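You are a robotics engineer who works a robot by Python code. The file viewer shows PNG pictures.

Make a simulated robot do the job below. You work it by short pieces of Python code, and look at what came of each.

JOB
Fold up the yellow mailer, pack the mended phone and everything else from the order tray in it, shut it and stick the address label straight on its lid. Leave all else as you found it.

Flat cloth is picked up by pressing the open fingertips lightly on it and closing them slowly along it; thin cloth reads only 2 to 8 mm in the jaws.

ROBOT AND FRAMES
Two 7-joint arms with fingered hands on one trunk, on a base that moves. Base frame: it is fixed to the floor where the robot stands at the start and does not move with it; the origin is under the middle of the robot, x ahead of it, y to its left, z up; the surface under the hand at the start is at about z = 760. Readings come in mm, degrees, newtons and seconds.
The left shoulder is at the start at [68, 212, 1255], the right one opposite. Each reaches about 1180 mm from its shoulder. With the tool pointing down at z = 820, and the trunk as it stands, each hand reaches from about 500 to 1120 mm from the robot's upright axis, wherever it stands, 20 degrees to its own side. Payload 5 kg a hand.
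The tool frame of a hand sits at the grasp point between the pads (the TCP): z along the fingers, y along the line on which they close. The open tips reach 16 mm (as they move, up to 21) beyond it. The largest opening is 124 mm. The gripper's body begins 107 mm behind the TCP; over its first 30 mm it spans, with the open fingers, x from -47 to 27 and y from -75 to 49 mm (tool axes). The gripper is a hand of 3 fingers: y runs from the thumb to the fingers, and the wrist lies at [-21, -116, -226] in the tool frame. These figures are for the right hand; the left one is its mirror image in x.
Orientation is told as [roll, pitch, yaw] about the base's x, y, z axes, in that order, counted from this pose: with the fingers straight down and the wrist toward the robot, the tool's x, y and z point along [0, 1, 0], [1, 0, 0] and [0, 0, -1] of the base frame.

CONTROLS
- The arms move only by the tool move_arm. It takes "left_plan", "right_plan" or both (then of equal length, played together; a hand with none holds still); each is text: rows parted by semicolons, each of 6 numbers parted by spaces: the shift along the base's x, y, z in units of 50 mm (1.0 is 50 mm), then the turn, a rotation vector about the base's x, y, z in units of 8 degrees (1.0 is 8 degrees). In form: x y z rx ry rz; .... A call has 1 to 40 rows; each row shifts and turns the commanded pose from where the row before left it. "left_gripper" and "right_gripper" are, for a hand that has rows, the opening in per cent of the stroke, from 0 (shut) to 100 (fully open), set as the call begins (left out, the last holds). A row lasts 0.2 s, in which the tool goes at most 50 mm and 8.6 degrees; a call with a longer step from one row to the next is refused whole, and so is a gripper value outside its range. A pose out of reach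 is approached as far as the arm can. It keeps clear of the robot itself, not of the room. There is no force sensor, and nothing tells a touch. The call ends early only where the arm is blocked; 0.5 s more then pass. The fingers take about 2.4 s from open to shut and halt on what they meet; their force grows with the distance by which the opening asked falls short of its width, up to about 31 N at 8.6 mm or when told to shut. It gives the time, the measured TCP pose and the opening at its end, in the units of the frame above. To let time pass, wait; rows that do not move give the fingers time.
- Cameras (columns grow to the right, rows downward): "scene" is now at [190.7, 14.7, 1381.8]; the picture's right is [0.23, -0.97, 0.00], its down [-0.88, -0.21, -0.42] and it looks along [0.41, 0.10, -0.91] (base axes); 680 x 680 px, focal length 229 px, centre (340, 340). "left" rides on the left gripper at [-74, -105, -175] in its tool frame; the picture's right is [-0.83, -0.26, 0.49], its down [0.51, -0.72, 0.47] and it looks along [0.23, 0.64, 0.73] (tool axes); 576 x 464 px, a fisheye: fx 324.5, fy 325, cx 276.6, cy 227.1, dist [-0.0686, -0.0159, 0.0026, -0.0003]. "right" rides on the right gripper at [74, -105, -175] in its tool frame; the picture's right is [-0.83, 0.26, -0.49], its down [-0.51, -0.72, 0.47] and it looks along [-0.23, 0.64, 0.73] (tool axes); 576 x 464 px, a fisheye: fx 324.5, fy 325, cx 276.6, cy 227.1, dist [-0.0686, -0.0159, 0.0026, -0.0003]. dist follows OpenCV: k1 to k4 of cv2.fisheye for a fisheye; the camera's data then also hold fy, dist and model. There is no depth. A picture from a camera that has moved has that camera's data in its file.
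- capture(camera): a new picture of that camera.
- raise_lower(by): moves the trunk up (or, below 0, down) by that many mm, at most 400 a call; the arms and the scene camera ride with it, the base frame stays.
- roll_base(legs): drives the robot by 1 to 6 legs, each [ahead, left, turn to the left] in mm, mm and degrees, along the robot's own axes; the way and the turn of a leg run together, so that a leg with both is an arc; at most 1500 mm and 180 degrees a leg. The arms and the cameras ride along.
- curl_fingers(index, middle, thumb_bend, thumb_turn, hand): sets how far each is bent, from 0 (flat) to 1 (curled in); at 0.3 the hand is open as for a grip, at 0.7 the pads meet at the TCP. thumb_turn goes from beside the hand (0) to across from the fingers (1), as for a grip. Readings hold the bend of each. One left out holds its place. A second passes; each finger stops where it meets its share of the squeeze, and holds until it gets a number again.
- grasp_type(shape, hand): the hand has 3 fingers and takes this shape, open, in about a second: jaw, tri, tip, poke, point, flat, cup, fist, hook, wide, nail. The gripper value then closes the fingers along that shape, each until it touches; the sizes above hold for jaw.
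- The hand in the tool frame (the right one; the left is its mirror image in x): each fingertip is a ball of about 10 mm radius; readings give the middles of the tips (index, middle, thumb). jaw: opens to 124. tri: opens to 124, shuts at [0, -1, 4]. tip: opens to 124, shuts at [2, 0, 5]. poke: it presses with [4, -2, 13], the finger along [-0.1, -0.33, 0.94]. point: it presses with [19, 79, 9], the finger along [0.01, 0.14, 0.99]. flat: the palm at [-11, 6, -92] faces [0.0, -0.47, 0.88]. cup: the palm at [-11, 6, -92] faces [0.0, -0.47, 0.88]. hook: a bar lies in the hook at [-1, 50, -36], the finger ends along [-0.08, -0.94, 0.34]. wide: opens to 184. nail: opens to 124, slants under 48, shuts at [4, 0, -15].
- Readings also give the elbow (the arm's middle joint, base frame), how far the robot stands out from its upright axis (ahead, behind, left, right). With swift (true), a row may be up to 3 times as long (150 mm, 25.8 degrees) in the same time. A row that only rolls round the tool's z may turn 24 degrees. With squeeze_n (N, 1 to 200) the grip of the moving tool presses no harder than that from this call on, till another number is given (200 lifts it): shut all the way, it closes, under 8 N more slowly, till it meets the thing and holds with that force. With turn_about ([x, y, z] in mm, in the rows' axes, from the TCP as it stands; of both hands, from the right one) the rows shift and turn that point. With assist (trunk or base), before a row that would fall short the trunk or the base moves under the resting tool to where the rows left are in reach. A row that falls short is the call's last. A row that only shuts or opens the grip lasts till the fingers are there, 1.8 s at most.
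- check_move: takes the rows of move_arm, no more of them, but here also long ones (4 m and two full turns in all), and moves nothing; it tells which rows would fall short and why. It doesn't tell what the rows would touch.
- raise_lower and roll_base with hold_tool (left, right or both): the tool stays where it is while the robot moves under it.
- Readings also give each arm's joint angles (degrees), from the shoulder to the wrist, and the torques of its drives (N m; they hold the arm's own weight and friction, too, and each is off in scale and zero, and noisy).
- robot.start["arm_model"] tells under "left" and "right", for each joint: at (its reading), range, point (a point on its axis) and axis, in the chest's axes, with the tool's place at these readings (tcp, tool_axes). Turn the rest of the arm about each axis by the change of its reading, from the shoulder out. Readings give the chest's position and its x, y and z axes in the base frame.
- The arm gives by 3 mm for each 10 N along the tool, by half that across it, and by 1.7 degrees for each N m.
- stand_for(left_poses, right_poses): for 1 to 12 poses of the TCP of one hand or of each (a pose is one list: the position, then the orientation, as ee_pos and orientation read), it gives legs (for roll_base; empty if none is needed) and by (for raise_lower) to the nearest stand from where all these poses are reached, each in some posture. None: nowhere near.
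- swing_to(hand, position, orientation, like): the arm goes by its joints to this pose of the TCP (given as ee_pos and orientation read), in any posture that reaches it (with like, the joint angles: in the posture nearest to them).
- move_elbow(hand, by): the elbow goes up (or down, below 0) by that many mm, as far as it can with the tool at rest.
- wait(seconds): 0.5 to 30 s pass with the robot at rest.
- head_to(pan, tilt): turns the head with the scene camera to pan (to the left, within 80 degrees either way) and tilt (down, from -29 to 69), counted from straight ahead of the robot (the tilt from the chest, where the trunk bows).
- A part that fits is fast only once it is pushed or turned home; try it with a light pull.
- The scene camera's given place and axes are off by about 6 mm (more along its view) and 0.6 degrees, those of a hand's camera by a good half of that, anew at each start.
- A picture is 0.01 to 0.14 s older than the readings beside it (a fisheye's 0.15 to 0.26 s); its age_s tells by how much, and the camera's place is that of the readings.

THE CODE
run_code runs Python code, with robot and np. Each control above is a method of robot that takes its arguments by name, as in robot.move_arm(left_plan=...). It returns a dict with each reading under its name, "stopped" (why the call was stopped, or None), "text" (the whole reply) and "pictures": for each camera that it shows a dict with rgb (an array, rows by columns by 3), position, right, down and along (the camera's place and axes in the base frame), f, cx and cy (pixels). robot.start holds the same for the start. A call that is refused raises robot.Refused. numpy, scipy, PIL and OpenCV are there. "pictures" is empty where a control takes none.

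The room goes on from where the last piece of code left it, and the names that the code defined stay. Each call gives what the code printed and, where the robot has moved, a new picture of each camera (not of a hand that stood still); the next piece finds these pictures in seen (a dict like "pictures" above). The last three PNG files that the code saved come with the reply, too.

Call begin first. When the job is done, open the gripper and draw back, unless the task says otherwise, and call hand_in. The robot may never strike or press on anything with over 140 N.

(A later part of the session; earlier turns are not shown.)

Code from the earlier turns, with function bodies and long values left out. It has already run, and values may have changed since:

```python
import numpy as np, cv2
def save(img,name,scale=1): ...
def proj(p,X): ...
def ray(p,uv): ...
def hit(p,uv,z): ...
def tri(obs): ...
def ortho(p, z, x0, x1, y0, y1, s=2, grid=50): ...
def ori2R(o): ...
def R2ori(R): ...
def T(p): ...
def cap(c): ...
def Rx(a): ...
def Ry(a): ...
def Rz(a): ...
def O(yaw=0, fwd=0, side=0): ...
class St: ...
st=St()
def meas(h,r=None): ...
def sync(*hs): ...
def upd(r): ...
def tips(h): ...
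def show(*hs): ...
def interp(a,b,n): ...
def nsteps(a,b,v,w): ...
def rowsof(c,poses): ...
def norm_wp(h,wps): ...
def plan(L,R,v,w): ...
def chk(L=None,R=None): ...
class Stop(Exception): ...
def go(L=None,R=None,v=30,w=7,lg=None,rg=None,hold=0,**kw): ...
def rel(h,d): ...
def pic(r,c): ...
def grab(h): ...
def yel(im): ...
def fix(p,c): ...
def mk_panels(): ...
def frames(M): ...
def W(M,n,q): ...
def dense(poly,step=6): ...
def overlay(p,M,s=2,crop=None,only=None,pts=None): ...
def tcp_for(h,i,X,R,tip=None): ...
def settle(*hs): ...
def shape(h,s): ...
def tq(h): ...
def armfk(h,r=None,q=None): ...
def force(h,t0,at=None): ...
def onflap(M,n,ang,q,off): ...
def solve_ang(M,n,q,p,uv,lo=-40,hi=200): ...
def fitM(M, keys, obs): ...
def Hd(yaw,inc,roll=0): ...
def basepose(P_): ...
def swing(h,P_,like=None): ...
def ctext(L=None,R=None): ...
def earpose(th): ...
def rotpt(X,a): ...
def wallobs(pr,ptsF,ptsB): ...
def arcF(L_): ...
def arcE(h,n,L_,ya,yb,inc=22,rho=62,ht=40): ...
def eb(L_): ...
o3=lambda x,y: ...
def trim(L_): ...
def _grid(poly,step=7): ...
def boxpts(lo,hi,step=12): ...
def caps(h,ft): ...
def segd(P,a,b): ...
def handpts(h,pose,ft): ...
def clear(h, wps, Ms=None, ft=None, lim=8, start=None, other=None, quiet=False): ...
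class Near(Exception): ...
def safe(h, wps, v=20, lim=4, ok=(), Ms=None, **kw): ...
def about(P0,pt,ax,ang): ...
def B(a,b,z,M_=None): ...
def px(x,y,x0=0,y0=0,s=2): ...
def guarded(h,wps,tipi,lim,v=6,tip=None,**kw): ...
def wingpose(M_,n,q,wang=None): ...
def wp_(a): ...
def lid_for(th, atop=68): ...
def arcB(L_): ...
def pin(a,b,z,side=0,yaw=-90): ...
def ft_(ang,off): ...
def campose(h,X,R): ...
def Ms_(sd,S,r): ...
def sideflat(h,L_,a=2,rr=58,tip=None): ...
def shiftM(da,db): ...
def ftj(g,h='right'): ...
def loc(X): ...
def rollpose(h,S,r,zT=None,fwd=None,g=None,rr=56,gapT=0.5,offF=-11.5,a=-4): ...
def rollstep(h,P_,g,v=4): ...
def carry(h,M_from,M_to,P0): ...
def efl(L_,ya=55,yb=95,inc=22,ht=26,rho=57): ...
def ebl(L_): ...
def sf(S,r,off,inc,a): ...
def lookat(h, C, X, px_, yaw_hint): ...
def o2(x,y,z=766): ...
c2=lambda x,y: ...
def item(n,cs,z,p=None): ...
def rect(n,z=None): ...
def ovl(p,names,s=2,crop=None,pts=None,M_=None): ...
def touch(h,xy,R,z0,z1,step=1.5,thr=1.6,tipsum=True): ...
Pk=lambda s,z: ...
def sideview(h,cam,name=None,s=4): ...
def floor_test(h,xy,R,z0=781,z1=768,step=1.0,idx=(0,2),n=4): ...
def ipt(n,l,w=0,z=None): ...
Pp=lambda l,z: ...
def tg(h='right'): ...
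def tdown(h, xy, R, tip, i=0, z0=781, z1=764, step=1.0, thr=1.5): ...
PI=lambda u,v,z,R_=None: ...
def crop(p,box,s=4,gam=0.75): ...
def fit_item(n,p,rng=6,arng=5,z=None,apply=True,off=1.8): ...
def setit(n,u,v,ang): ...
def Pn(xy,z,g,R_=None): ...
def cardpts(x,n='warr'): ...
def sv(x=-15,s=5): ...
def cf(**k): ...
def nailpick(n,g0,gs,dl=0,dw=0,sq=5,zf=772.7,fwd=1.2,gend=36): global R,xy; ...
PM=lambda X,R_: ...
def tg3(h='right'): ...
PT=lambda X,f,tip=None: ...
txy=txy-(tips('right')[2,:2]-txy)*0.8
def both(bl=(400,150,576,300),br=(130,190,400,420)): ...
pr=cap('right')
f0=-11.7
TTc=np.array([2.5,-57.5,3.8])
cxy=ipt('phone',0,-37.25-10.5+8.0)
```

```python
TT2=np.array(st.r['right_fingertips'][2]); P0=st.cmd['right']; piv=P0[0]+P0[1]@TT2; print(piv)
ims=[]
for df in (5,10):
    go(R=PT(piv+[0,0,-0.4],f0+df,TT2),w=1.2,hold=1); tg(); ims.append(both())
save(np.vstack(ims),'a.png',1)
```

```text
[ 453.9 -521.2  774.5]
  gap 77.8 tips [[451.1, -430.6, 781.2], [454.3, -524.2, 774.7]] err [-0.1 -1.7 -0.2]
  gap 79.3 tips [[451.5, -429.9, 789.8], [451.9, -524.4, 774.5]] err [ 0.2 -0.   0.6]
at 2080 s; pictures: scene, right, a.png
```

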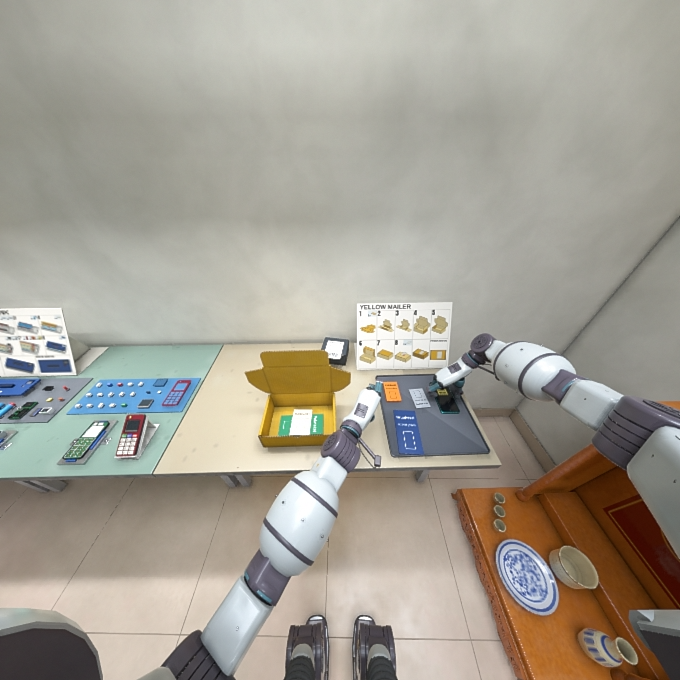

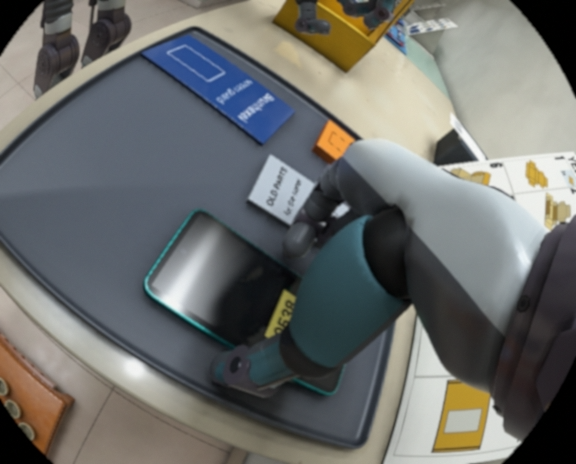

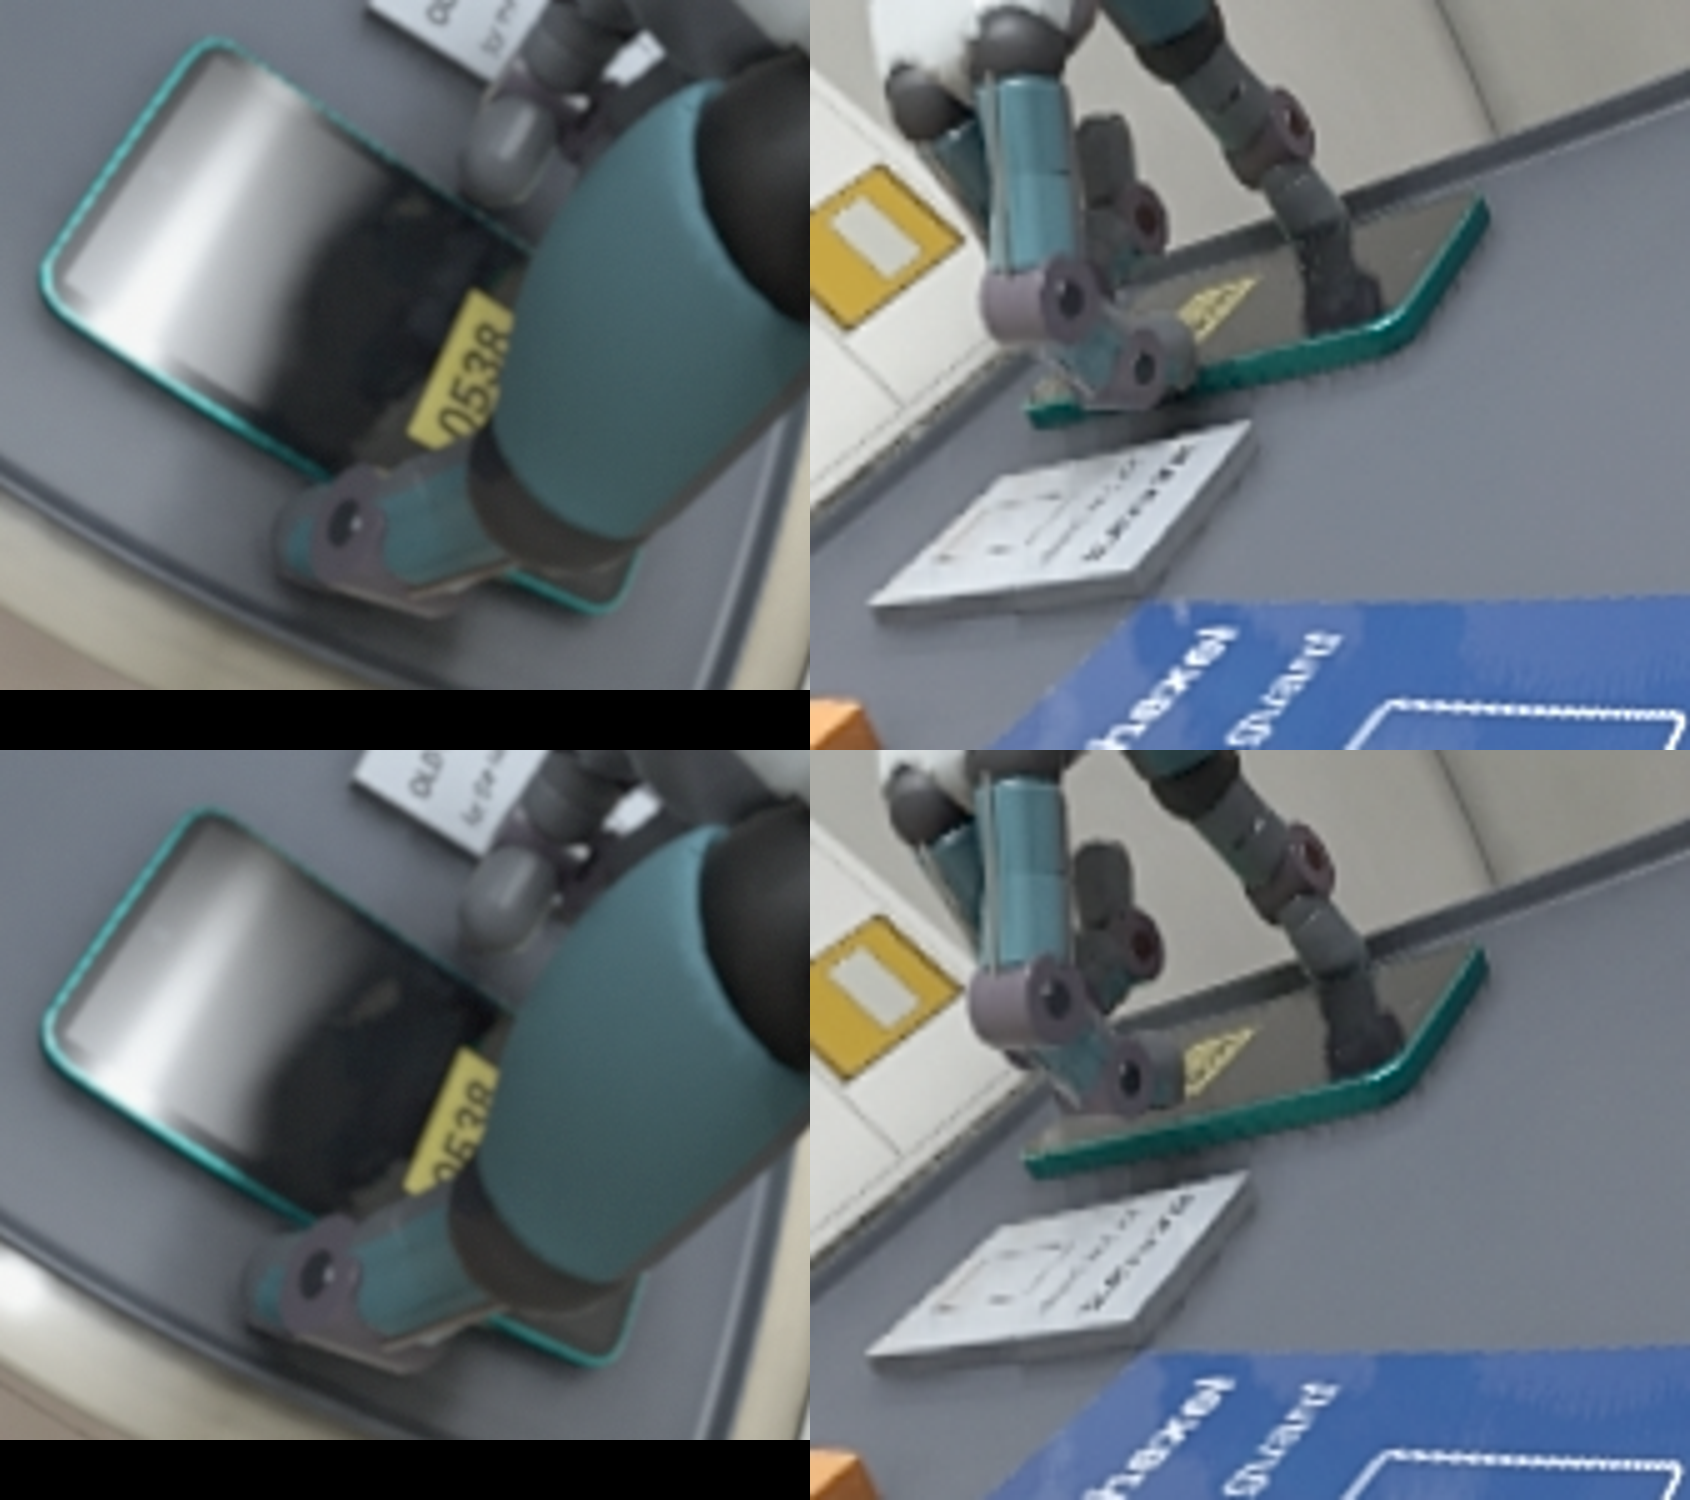

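```python
upd(robot.curl_fingers(thumb_bend=0.37,thumb_turn=1,hand='right'))
f0=-11.2
go(R=PT(np.r_[cxy+[0,0.5],775.2],f0,TTc),w=2,v=3,hold=1,squeeze_n=16); tg(); print(st.r['right_fingertips'],st.r['right_bend'])
upd(robot.curl_fingers(thumb_bend=0.62,thumb_turn=1,hand='right')); print(st.r['right_fingertips'],st.r['right_bend']); tg()
for i in range(2):
    upd(robot.wait(seconds=1)); print(st.r['right_fingertips'],st.r['right_bend']); tg()
save(both(),'a.png',1)
```

```text
gap 83.2 tips [[450.9, -428.5, 774.8], [457.1, -526.1, 776.3]] err [-0.3 -0.3 -0.7]
[[2.4, 34.3, -14.6], [-12.5, -4.3, -57.5], [5.8, -61.9, 2.9]] [0.64, 0.93, 0.36, 1.0]
[[1.4, 39.2, -13.9], [-12.5, -4.3, -57.5], [8.0, -46.9, 6.5]] [0.59, 0.93, 0.34, 1.0]
  gap 73.7 tips [[451.9, -424.1, 776.5], [454.2, -512.8, 773.7]] err [ 0.3 -0.7  2.9]
[[1.4, 39.2, -13.9], [-12.5, -4.3, -57.5], [9.3, -47.9, 7.8]] [0.59, 0.93, 0.33, 1.0]
  gap 73.7 tips [[452.0, -423.8, 776.8], [453.1, -513.9, 772.9]] err [ 0.4 -0.4  3.2]
[[1.4, 39.2, -13.9], [-12.5, -4.3, -57.5], [9.1, -46.4, 7.0]] [0.59, 0.93, 0.33, 0.99]
  gap 73.7 tips [[452.1, -423.7, 776.8], [453.1, -512.1, 773.4]] err [ 0.5 -0.3  3.2]
at 2086 s; pictures: scene, right, a.png
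```

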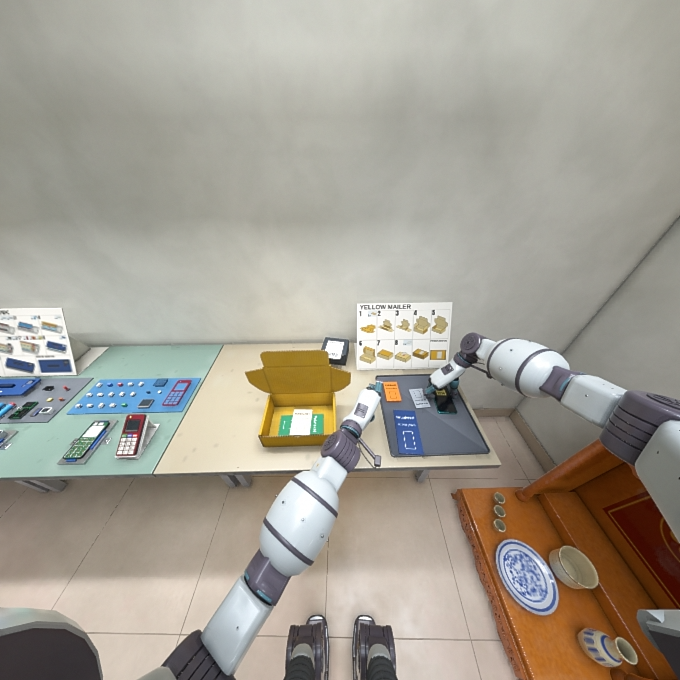

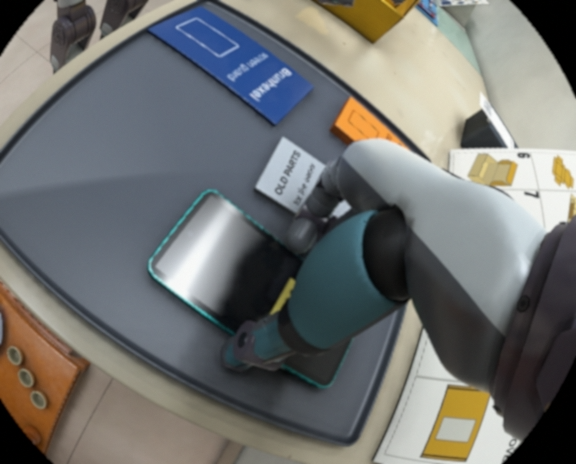

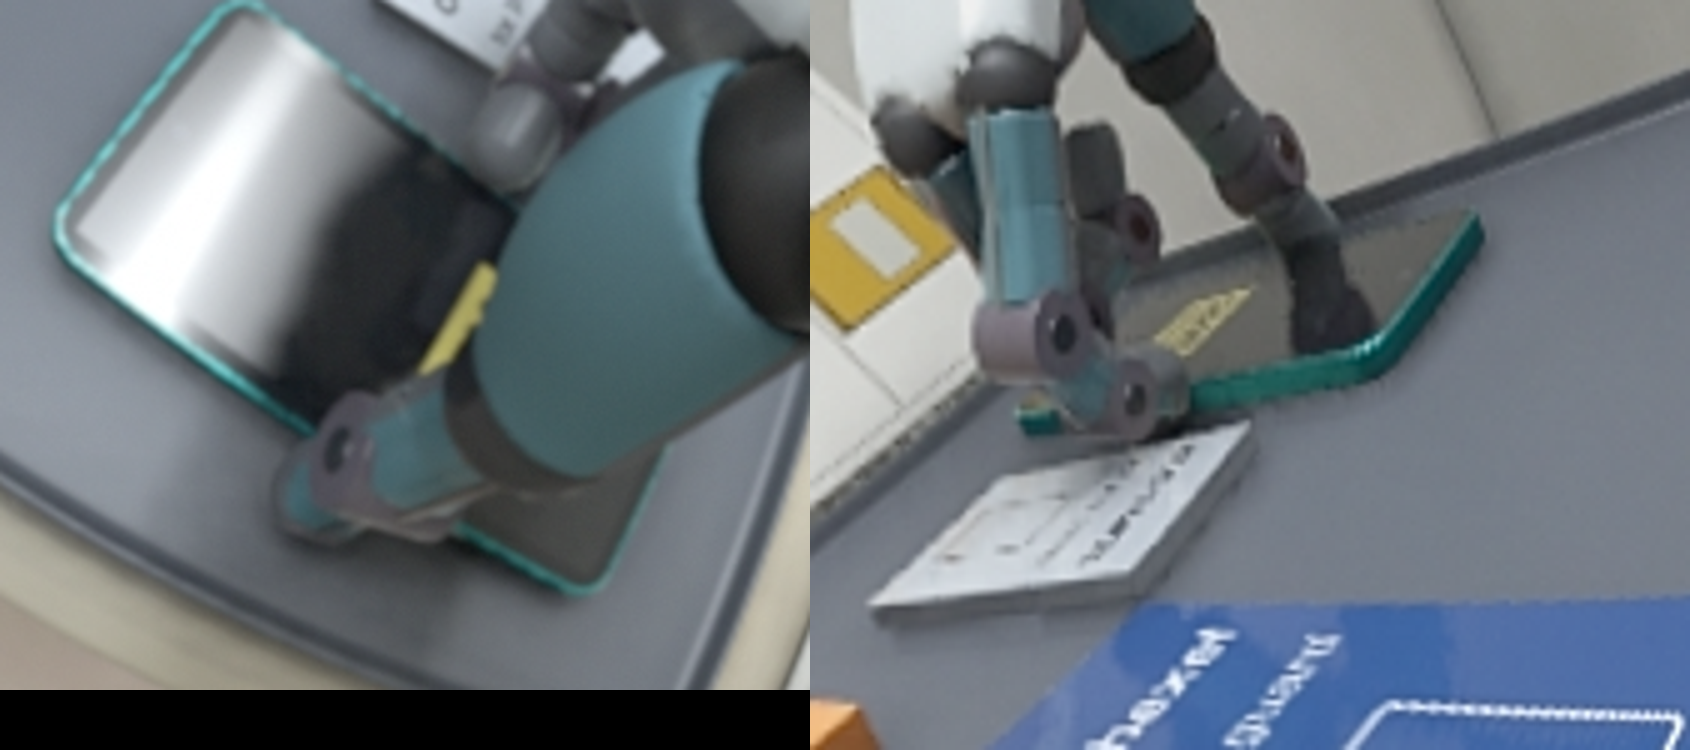

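```python
TT2=np.array(st.r['right_fingertips'][2]); P0=st.cmd['right']; piv=P0[0]+P0[1]@TT2; print(piv)
ims=[]
for df in (3,7):
    go(R=PT(piv+[0,0,0.5],f0+df,TT2),w=1.2,hold=1); tg(); ims.append(both())
save(np.vstack(ims),'a.png',1)
```

```text
[ 452.6 -511.8  769.9]
  gap 73.6 tips [[450.1, -423.5, 780.4], [451.9, -511.9, 773.1]] err [-0.9 -0.1  2.1]
  gap 73.6 tips [[451.9, -424.9, 787.1], [453.4, -512.6, 773.4]] err [ 0.7 -0.8  2.5]
at 2088 s; pictures: scene, right, a.png
```

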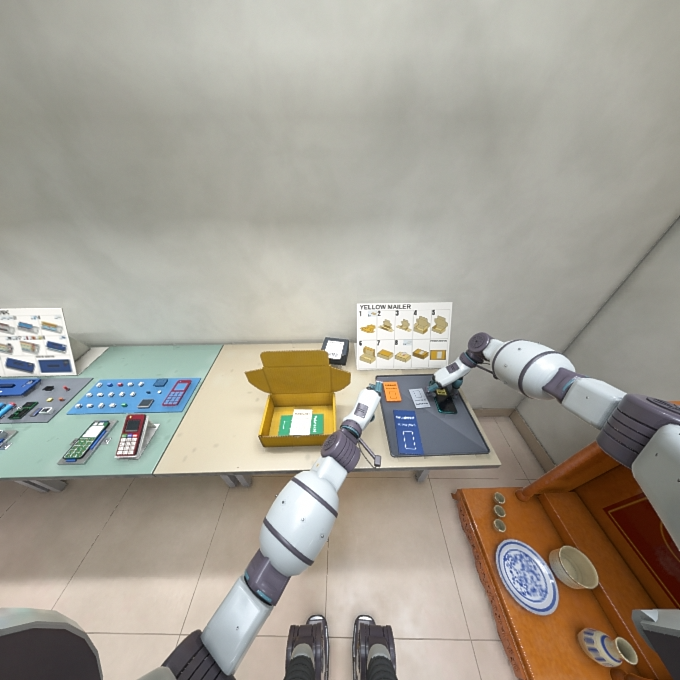

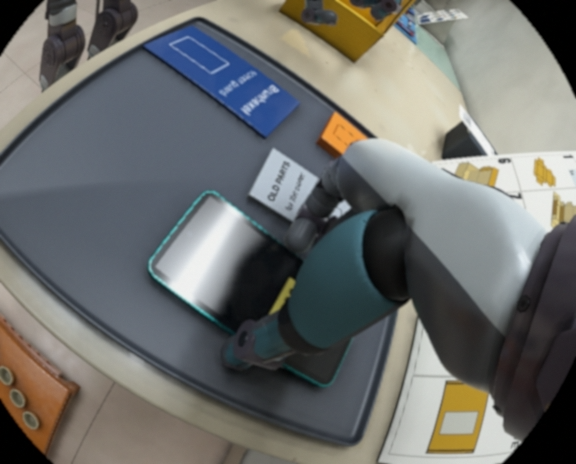

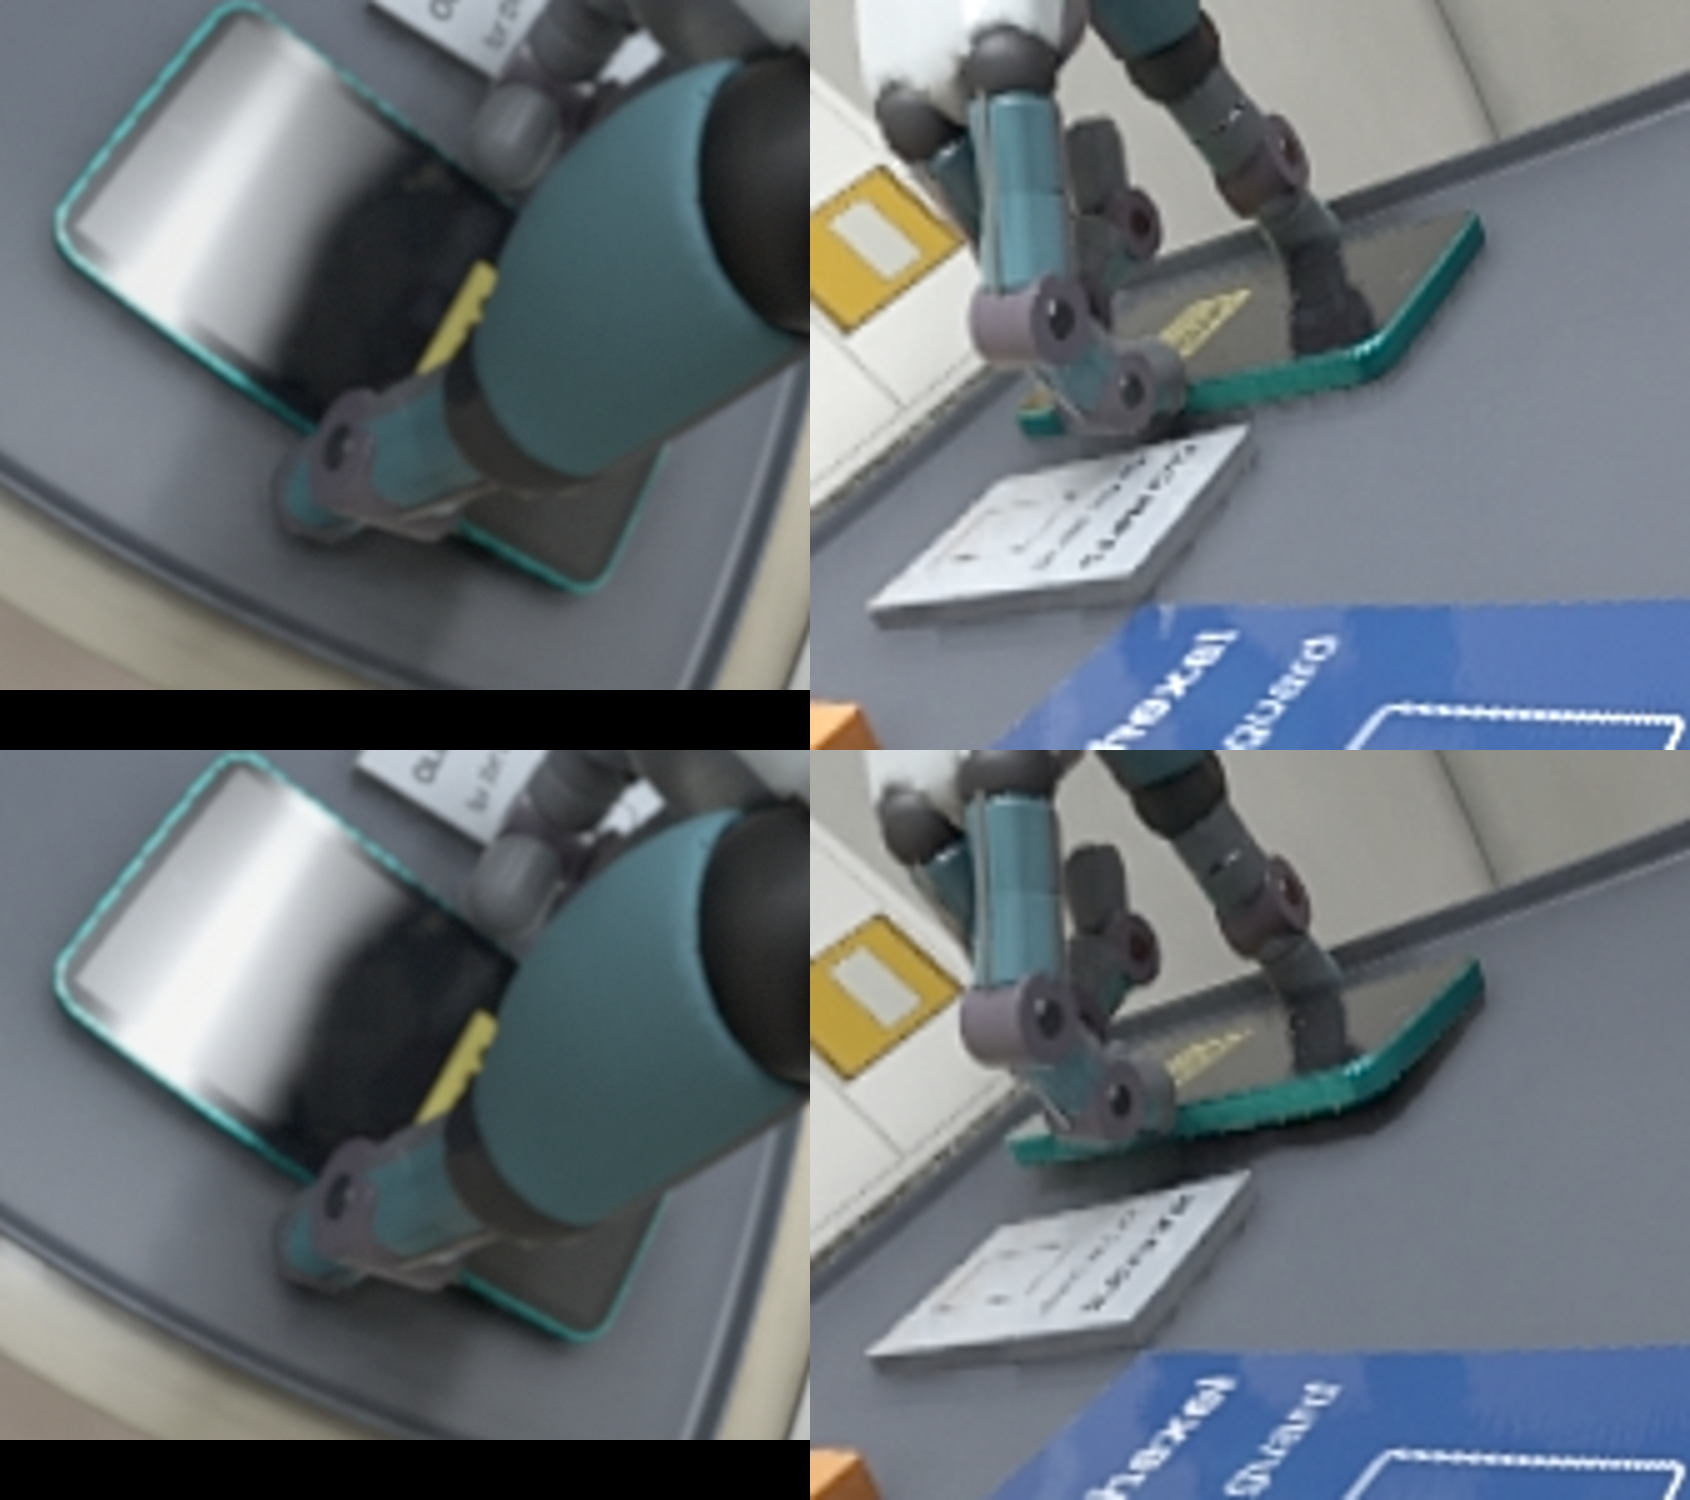

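```python
go(R=PT(piv+[0,0,1.2],f0+12,TT2),w=1.2,hold=0); tg()
go(R=PT(piv+[0,0,1.2],f0+16.5,TT2),w=1.2,hold=1); tg(); a=both()
pv=piv+[0,0,1.2]
for dv,yw in ((25,98),(55,100.3)):
    yawp=yw; go(R=PT(pv+[0.5,dv,0],f0+16.5,TT2),v=4,w=1,hold=1); tg()
save(np.vstack([a,both()]),'a.png',1)
```

```text
gap 72.4 tips [[450.1, -426.6, 794.2], [454.7, -511.8, 772.8]] err [-2.  -2.1  1.9]
  gap 71.1 tips [[451.6, -429.0, 802.4], [454.9, -510.7, 773.5]] err [ 0.8 -1.6  2.9]
  gap 71.1 tips [[446.8, -404.7, 803.1], [448.7, -486.7, 776.3]] err [-2.  -1.1  4.4]
  gap 71.2 tips [[446.2, -376.6, 803.0], [451.6, -457.7, 775.6]] err [ 0.9 -2.5  3.8]
at 2095 s; pictures: scene, right, a.png
```

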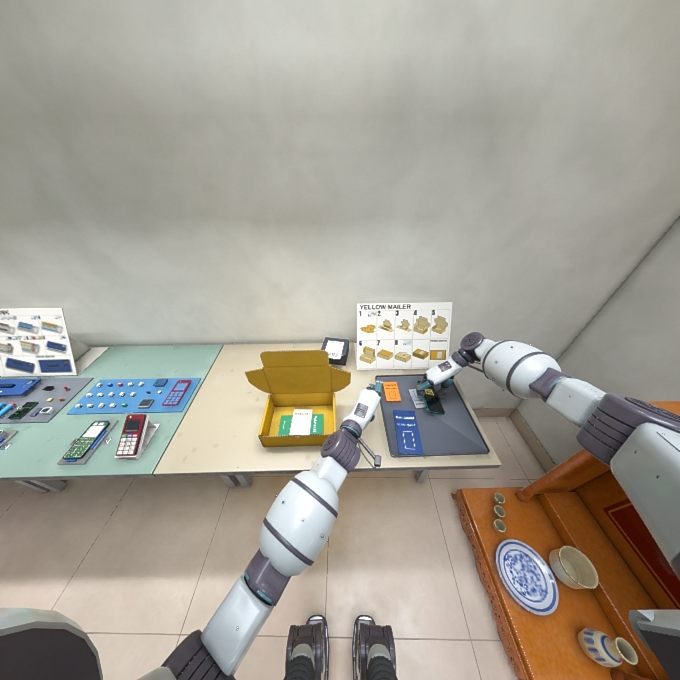

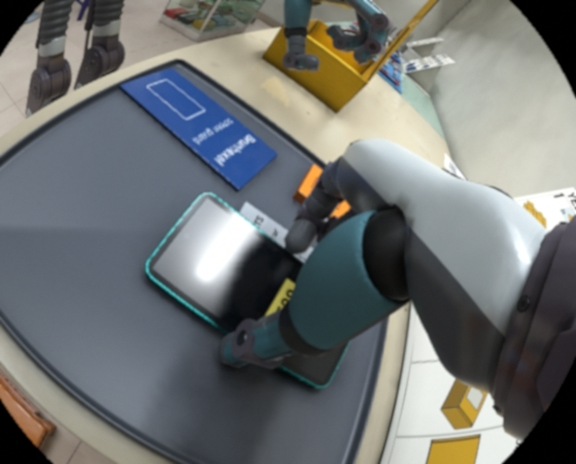

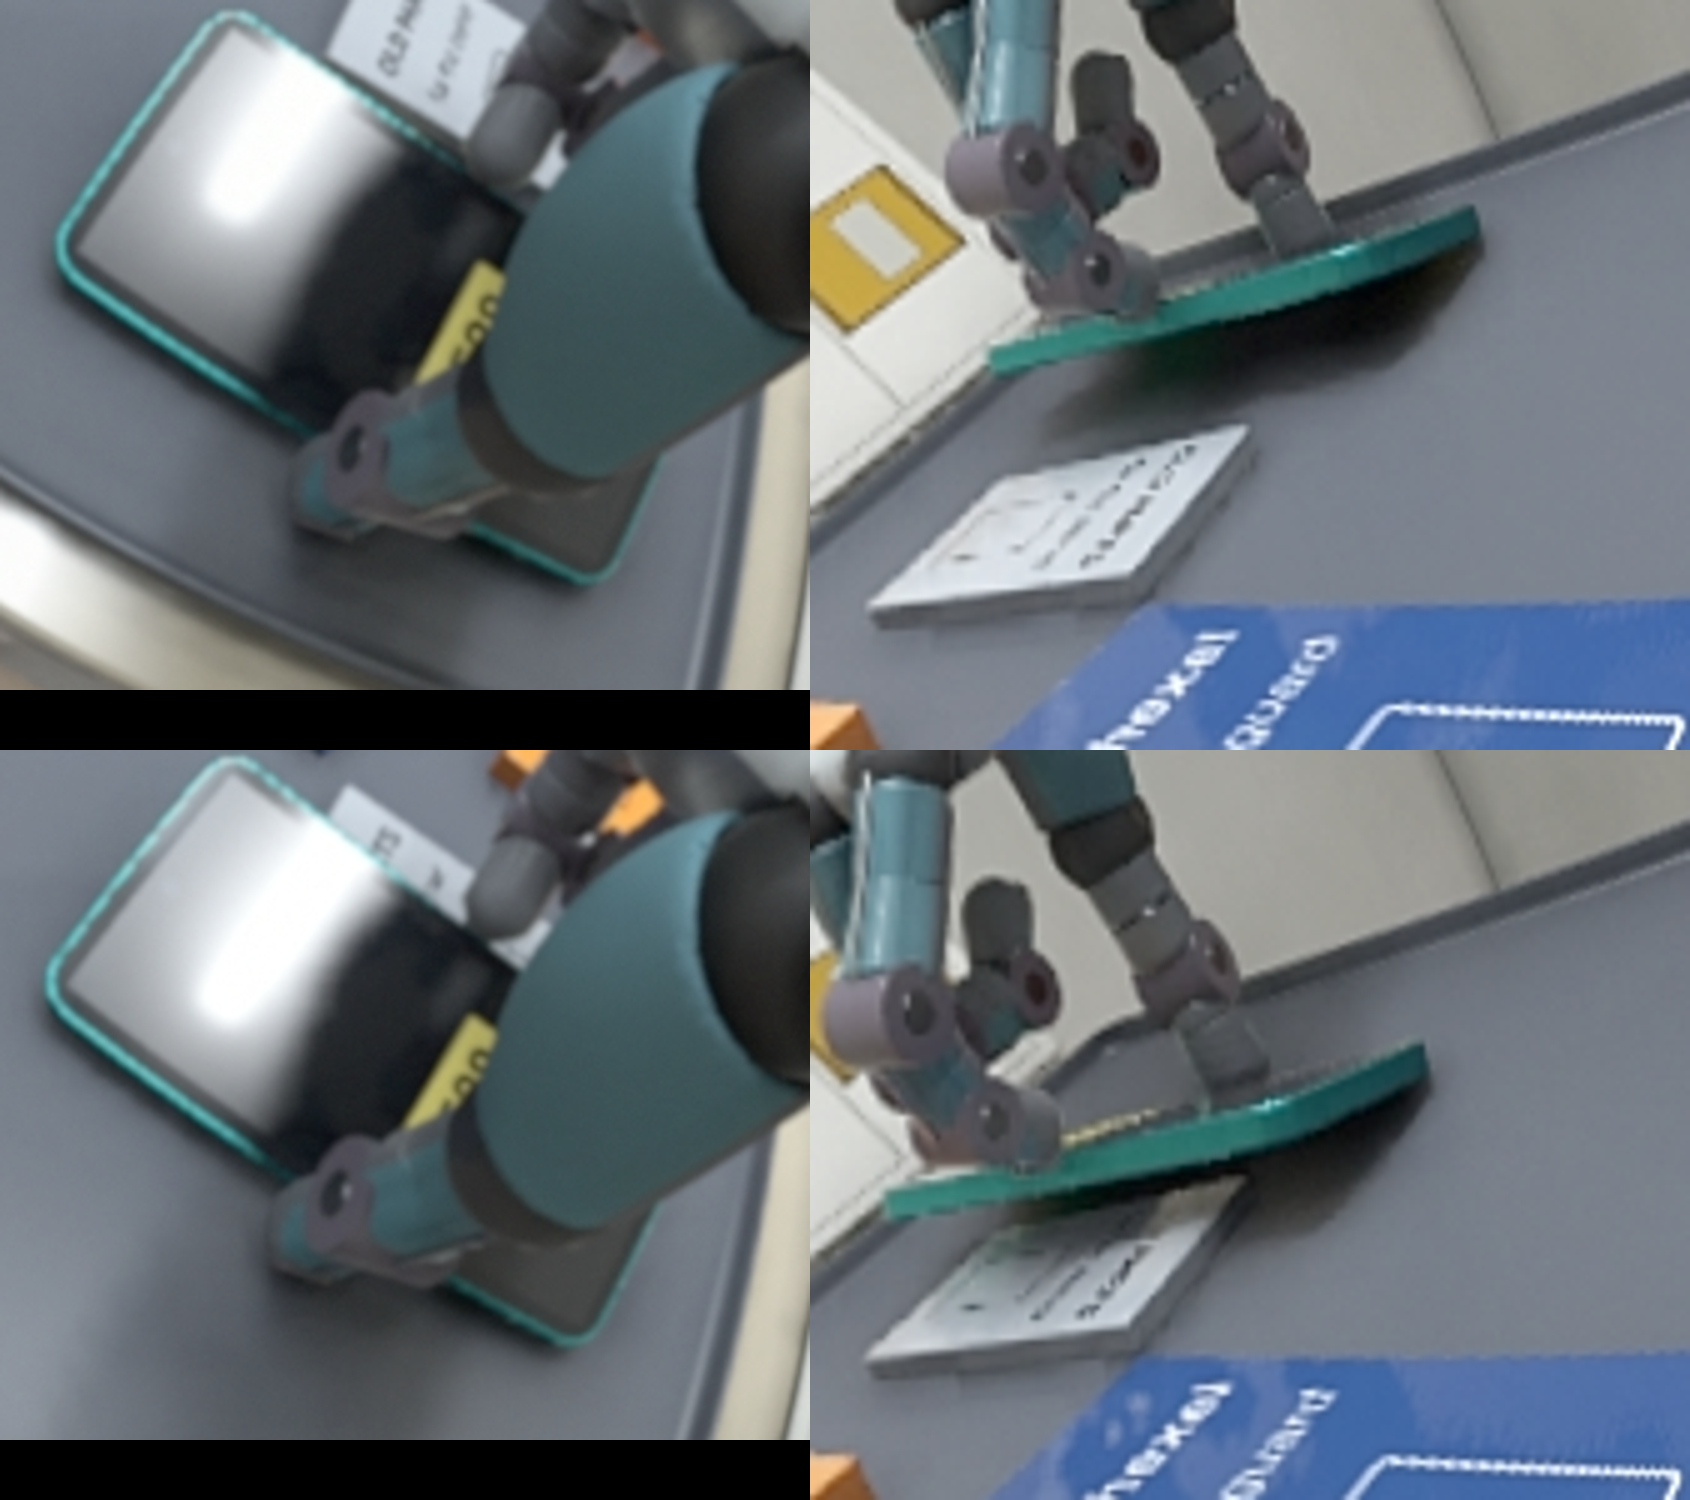

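```python
go(R=PT(pv+[0.5,70,-0.5],f0+16.5,TT2),v=3,w=1,hold=0); tg()
go(R=PT(pv+[0.5,85,-0.5],f0+16.5,TT2),v=3,w=1,hold=1); tg(); a=both((380,170,576,320))
for df,dz in ((12,0.3),(8,1.5)):
    go(R=PT(pv+[0.5,85,dz],f0+df,TT2),v=3,w=1.2,hold=1); tg()
save(np.vstack([a,both((380,170,576,320))]),'a.png',1)
```

```text
gap 71.1 tips [[445.4, -361.1, 803.8], [455.0, -442.6, 776.6]] err [ 0.2 -2.5  5.2]
  gap 71.0 tips [[445.8, -345.7, 803.6], [453.7, -426.5, 776.4]] err [ 0.5 -2.   5. ]
  gap 71.1 tips [[444.7, -342.4, 799.8], [454.3, -424.9, 777.8]] err [-0.2 -0.5  6.7]
  gap 71.0 tips [[444.4, -341.3, 793.4], [454.7, -425.1, 777.7]] err [-0.  -0.7  5.4]
at 2100 s; pictures: scene, right, a.png
```

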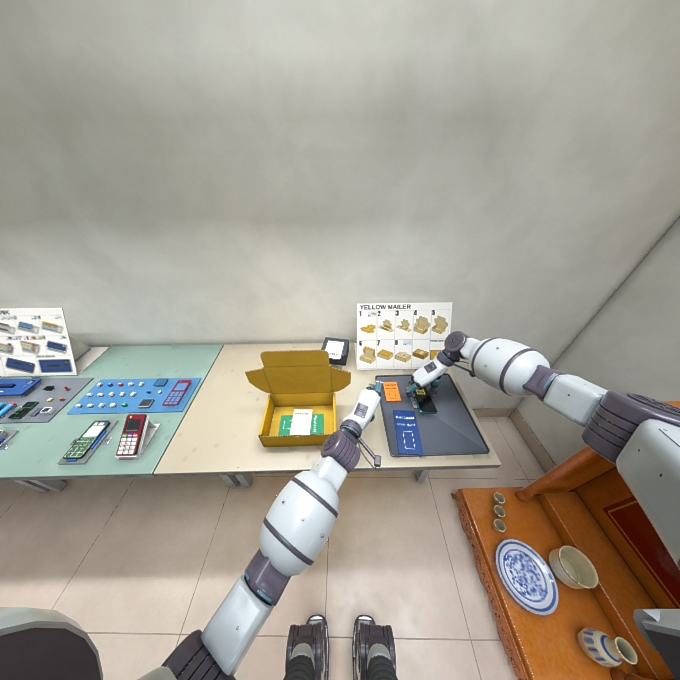

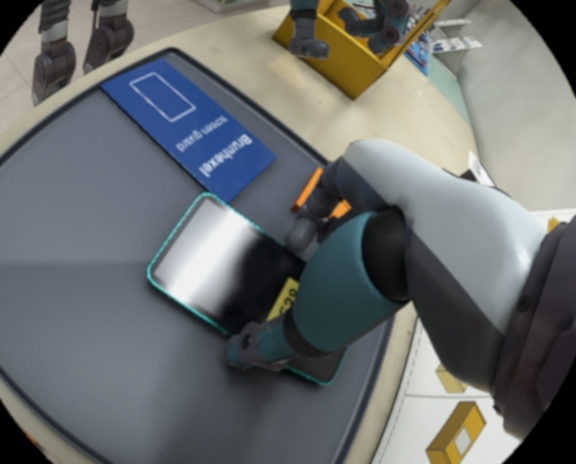

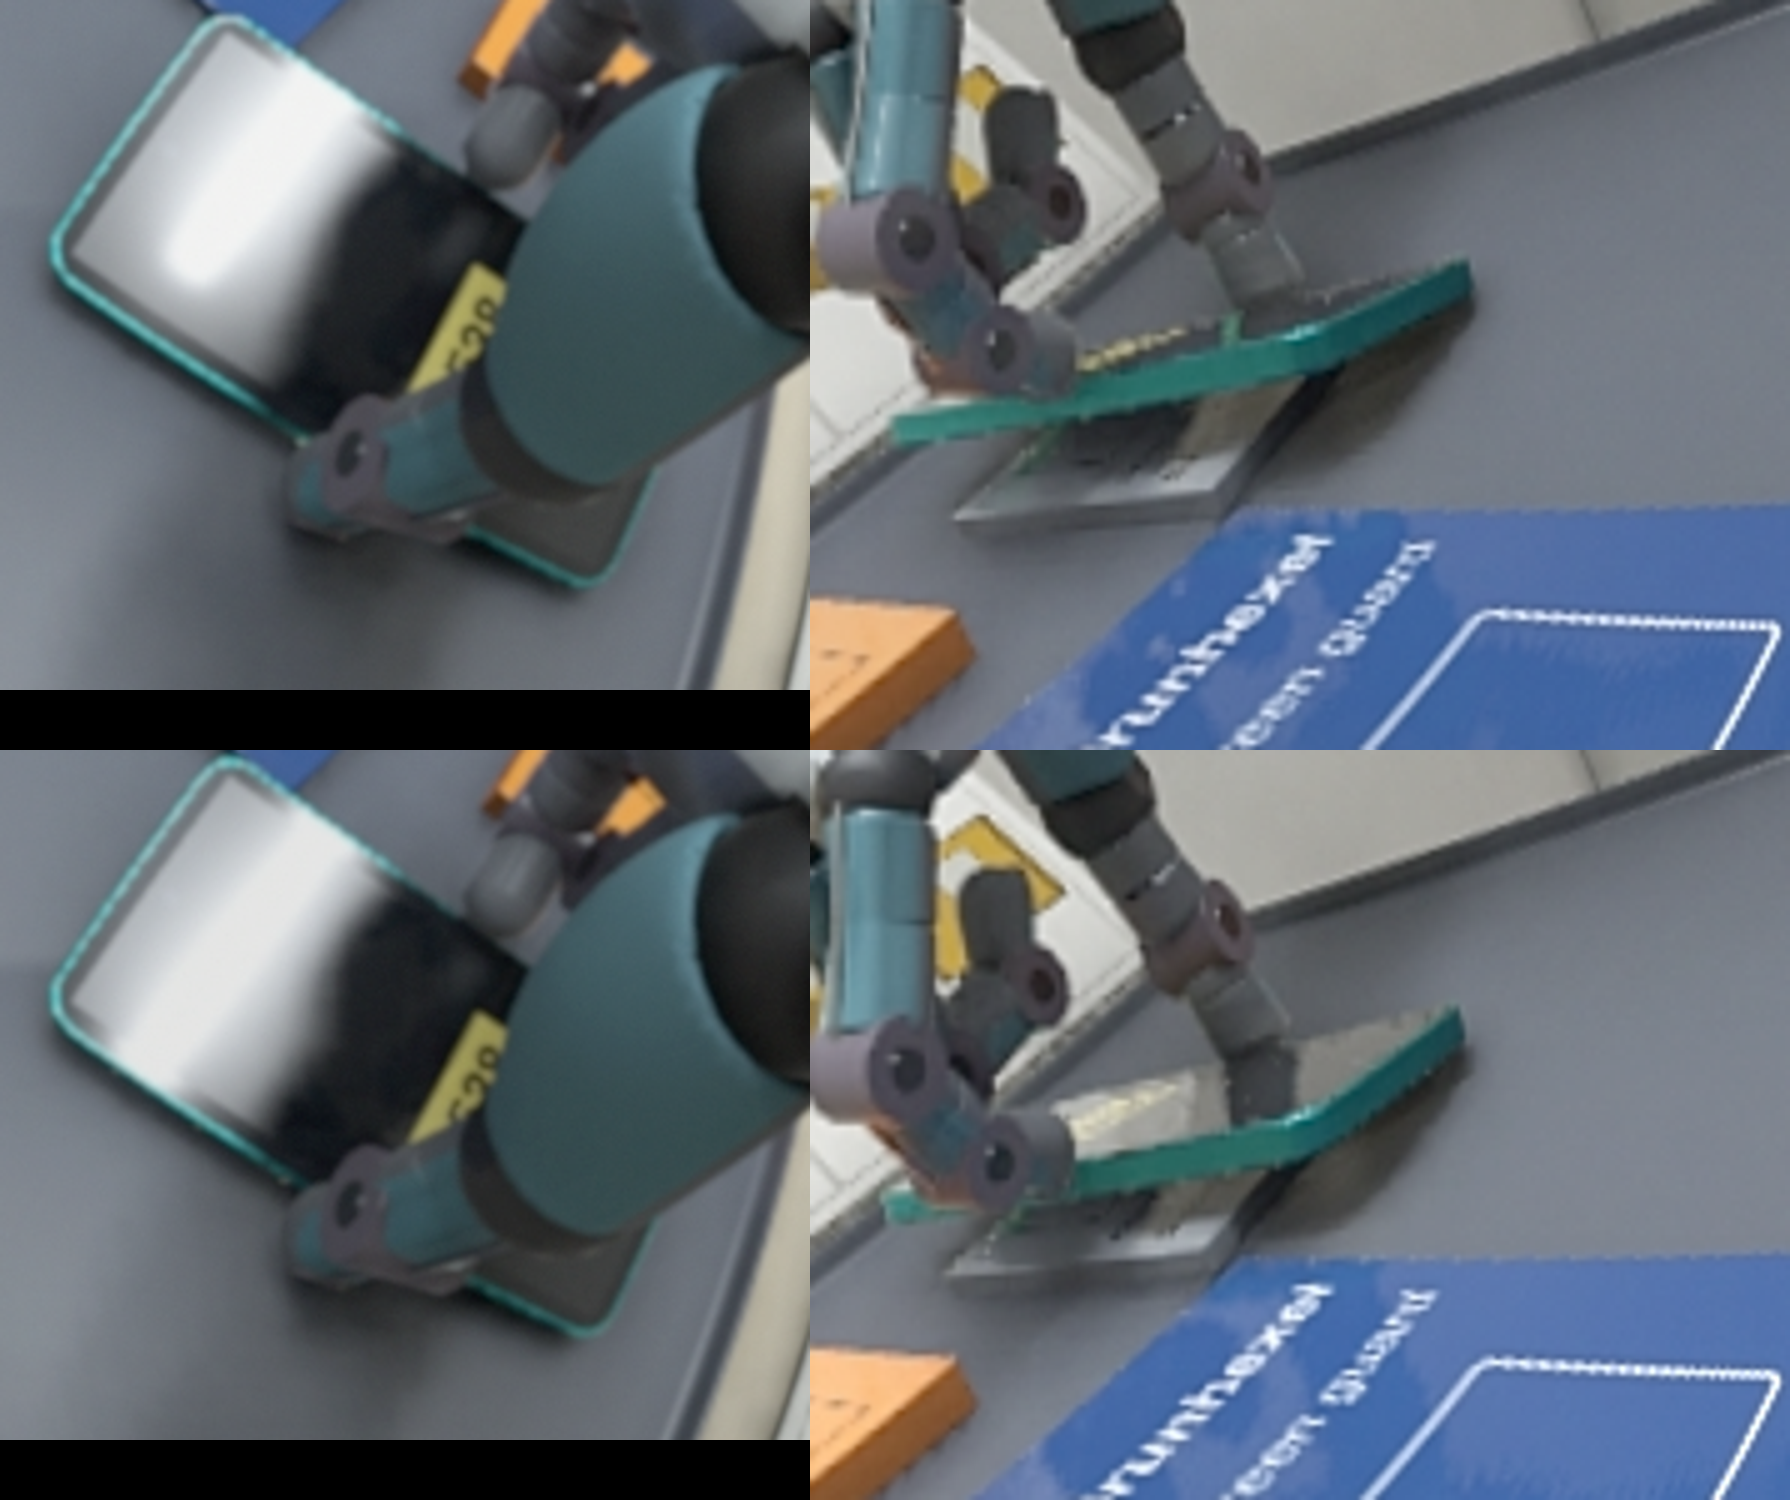

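```python
for df,dz in ((5,4.5),(2.5,7)):
    go(R=PT(pv+[0.5,85,dz],f0+df,TT2),v=3,w=1.2,hold=1); tg()
a=both((380,170,576,320))
upd(robot.curl_fingers(thumb_bend=0.36,thumb_turn=1,hand='right')); upd(robot.wait(seconds=0.8)); tg()
go(R=rel('right',[0,6,2]),v=3); go(R=rel('right',[0,0,40]),v=6,hold=1)
save(np.vstack([a,both((380,170,576,320))]),'a.png',1)
pr=cap('right'); save(np.array(ortho(pr,777,360,580,-500,-250,4,grid=20)),'b.png',1)
```

```text
gap 71.5 tips [[445.5, -340.4, 790.8], [451.2, -424.8, 779.9]] err [ 1.3 -0.4  4.2]
  gap 71.0 tips [[444.9, -339.3, 789.6], [451.4, -424.4, 781.6]] err [0.5 0.3 4.2]
  gap 85.2 tips [[444.2, -345.0, 786.7], [461.2, -444.0, 783.3]] err [ 0.1 -0.8 -0.4]
at 2106 s; pictures: scene, right, a.png, b.png
```

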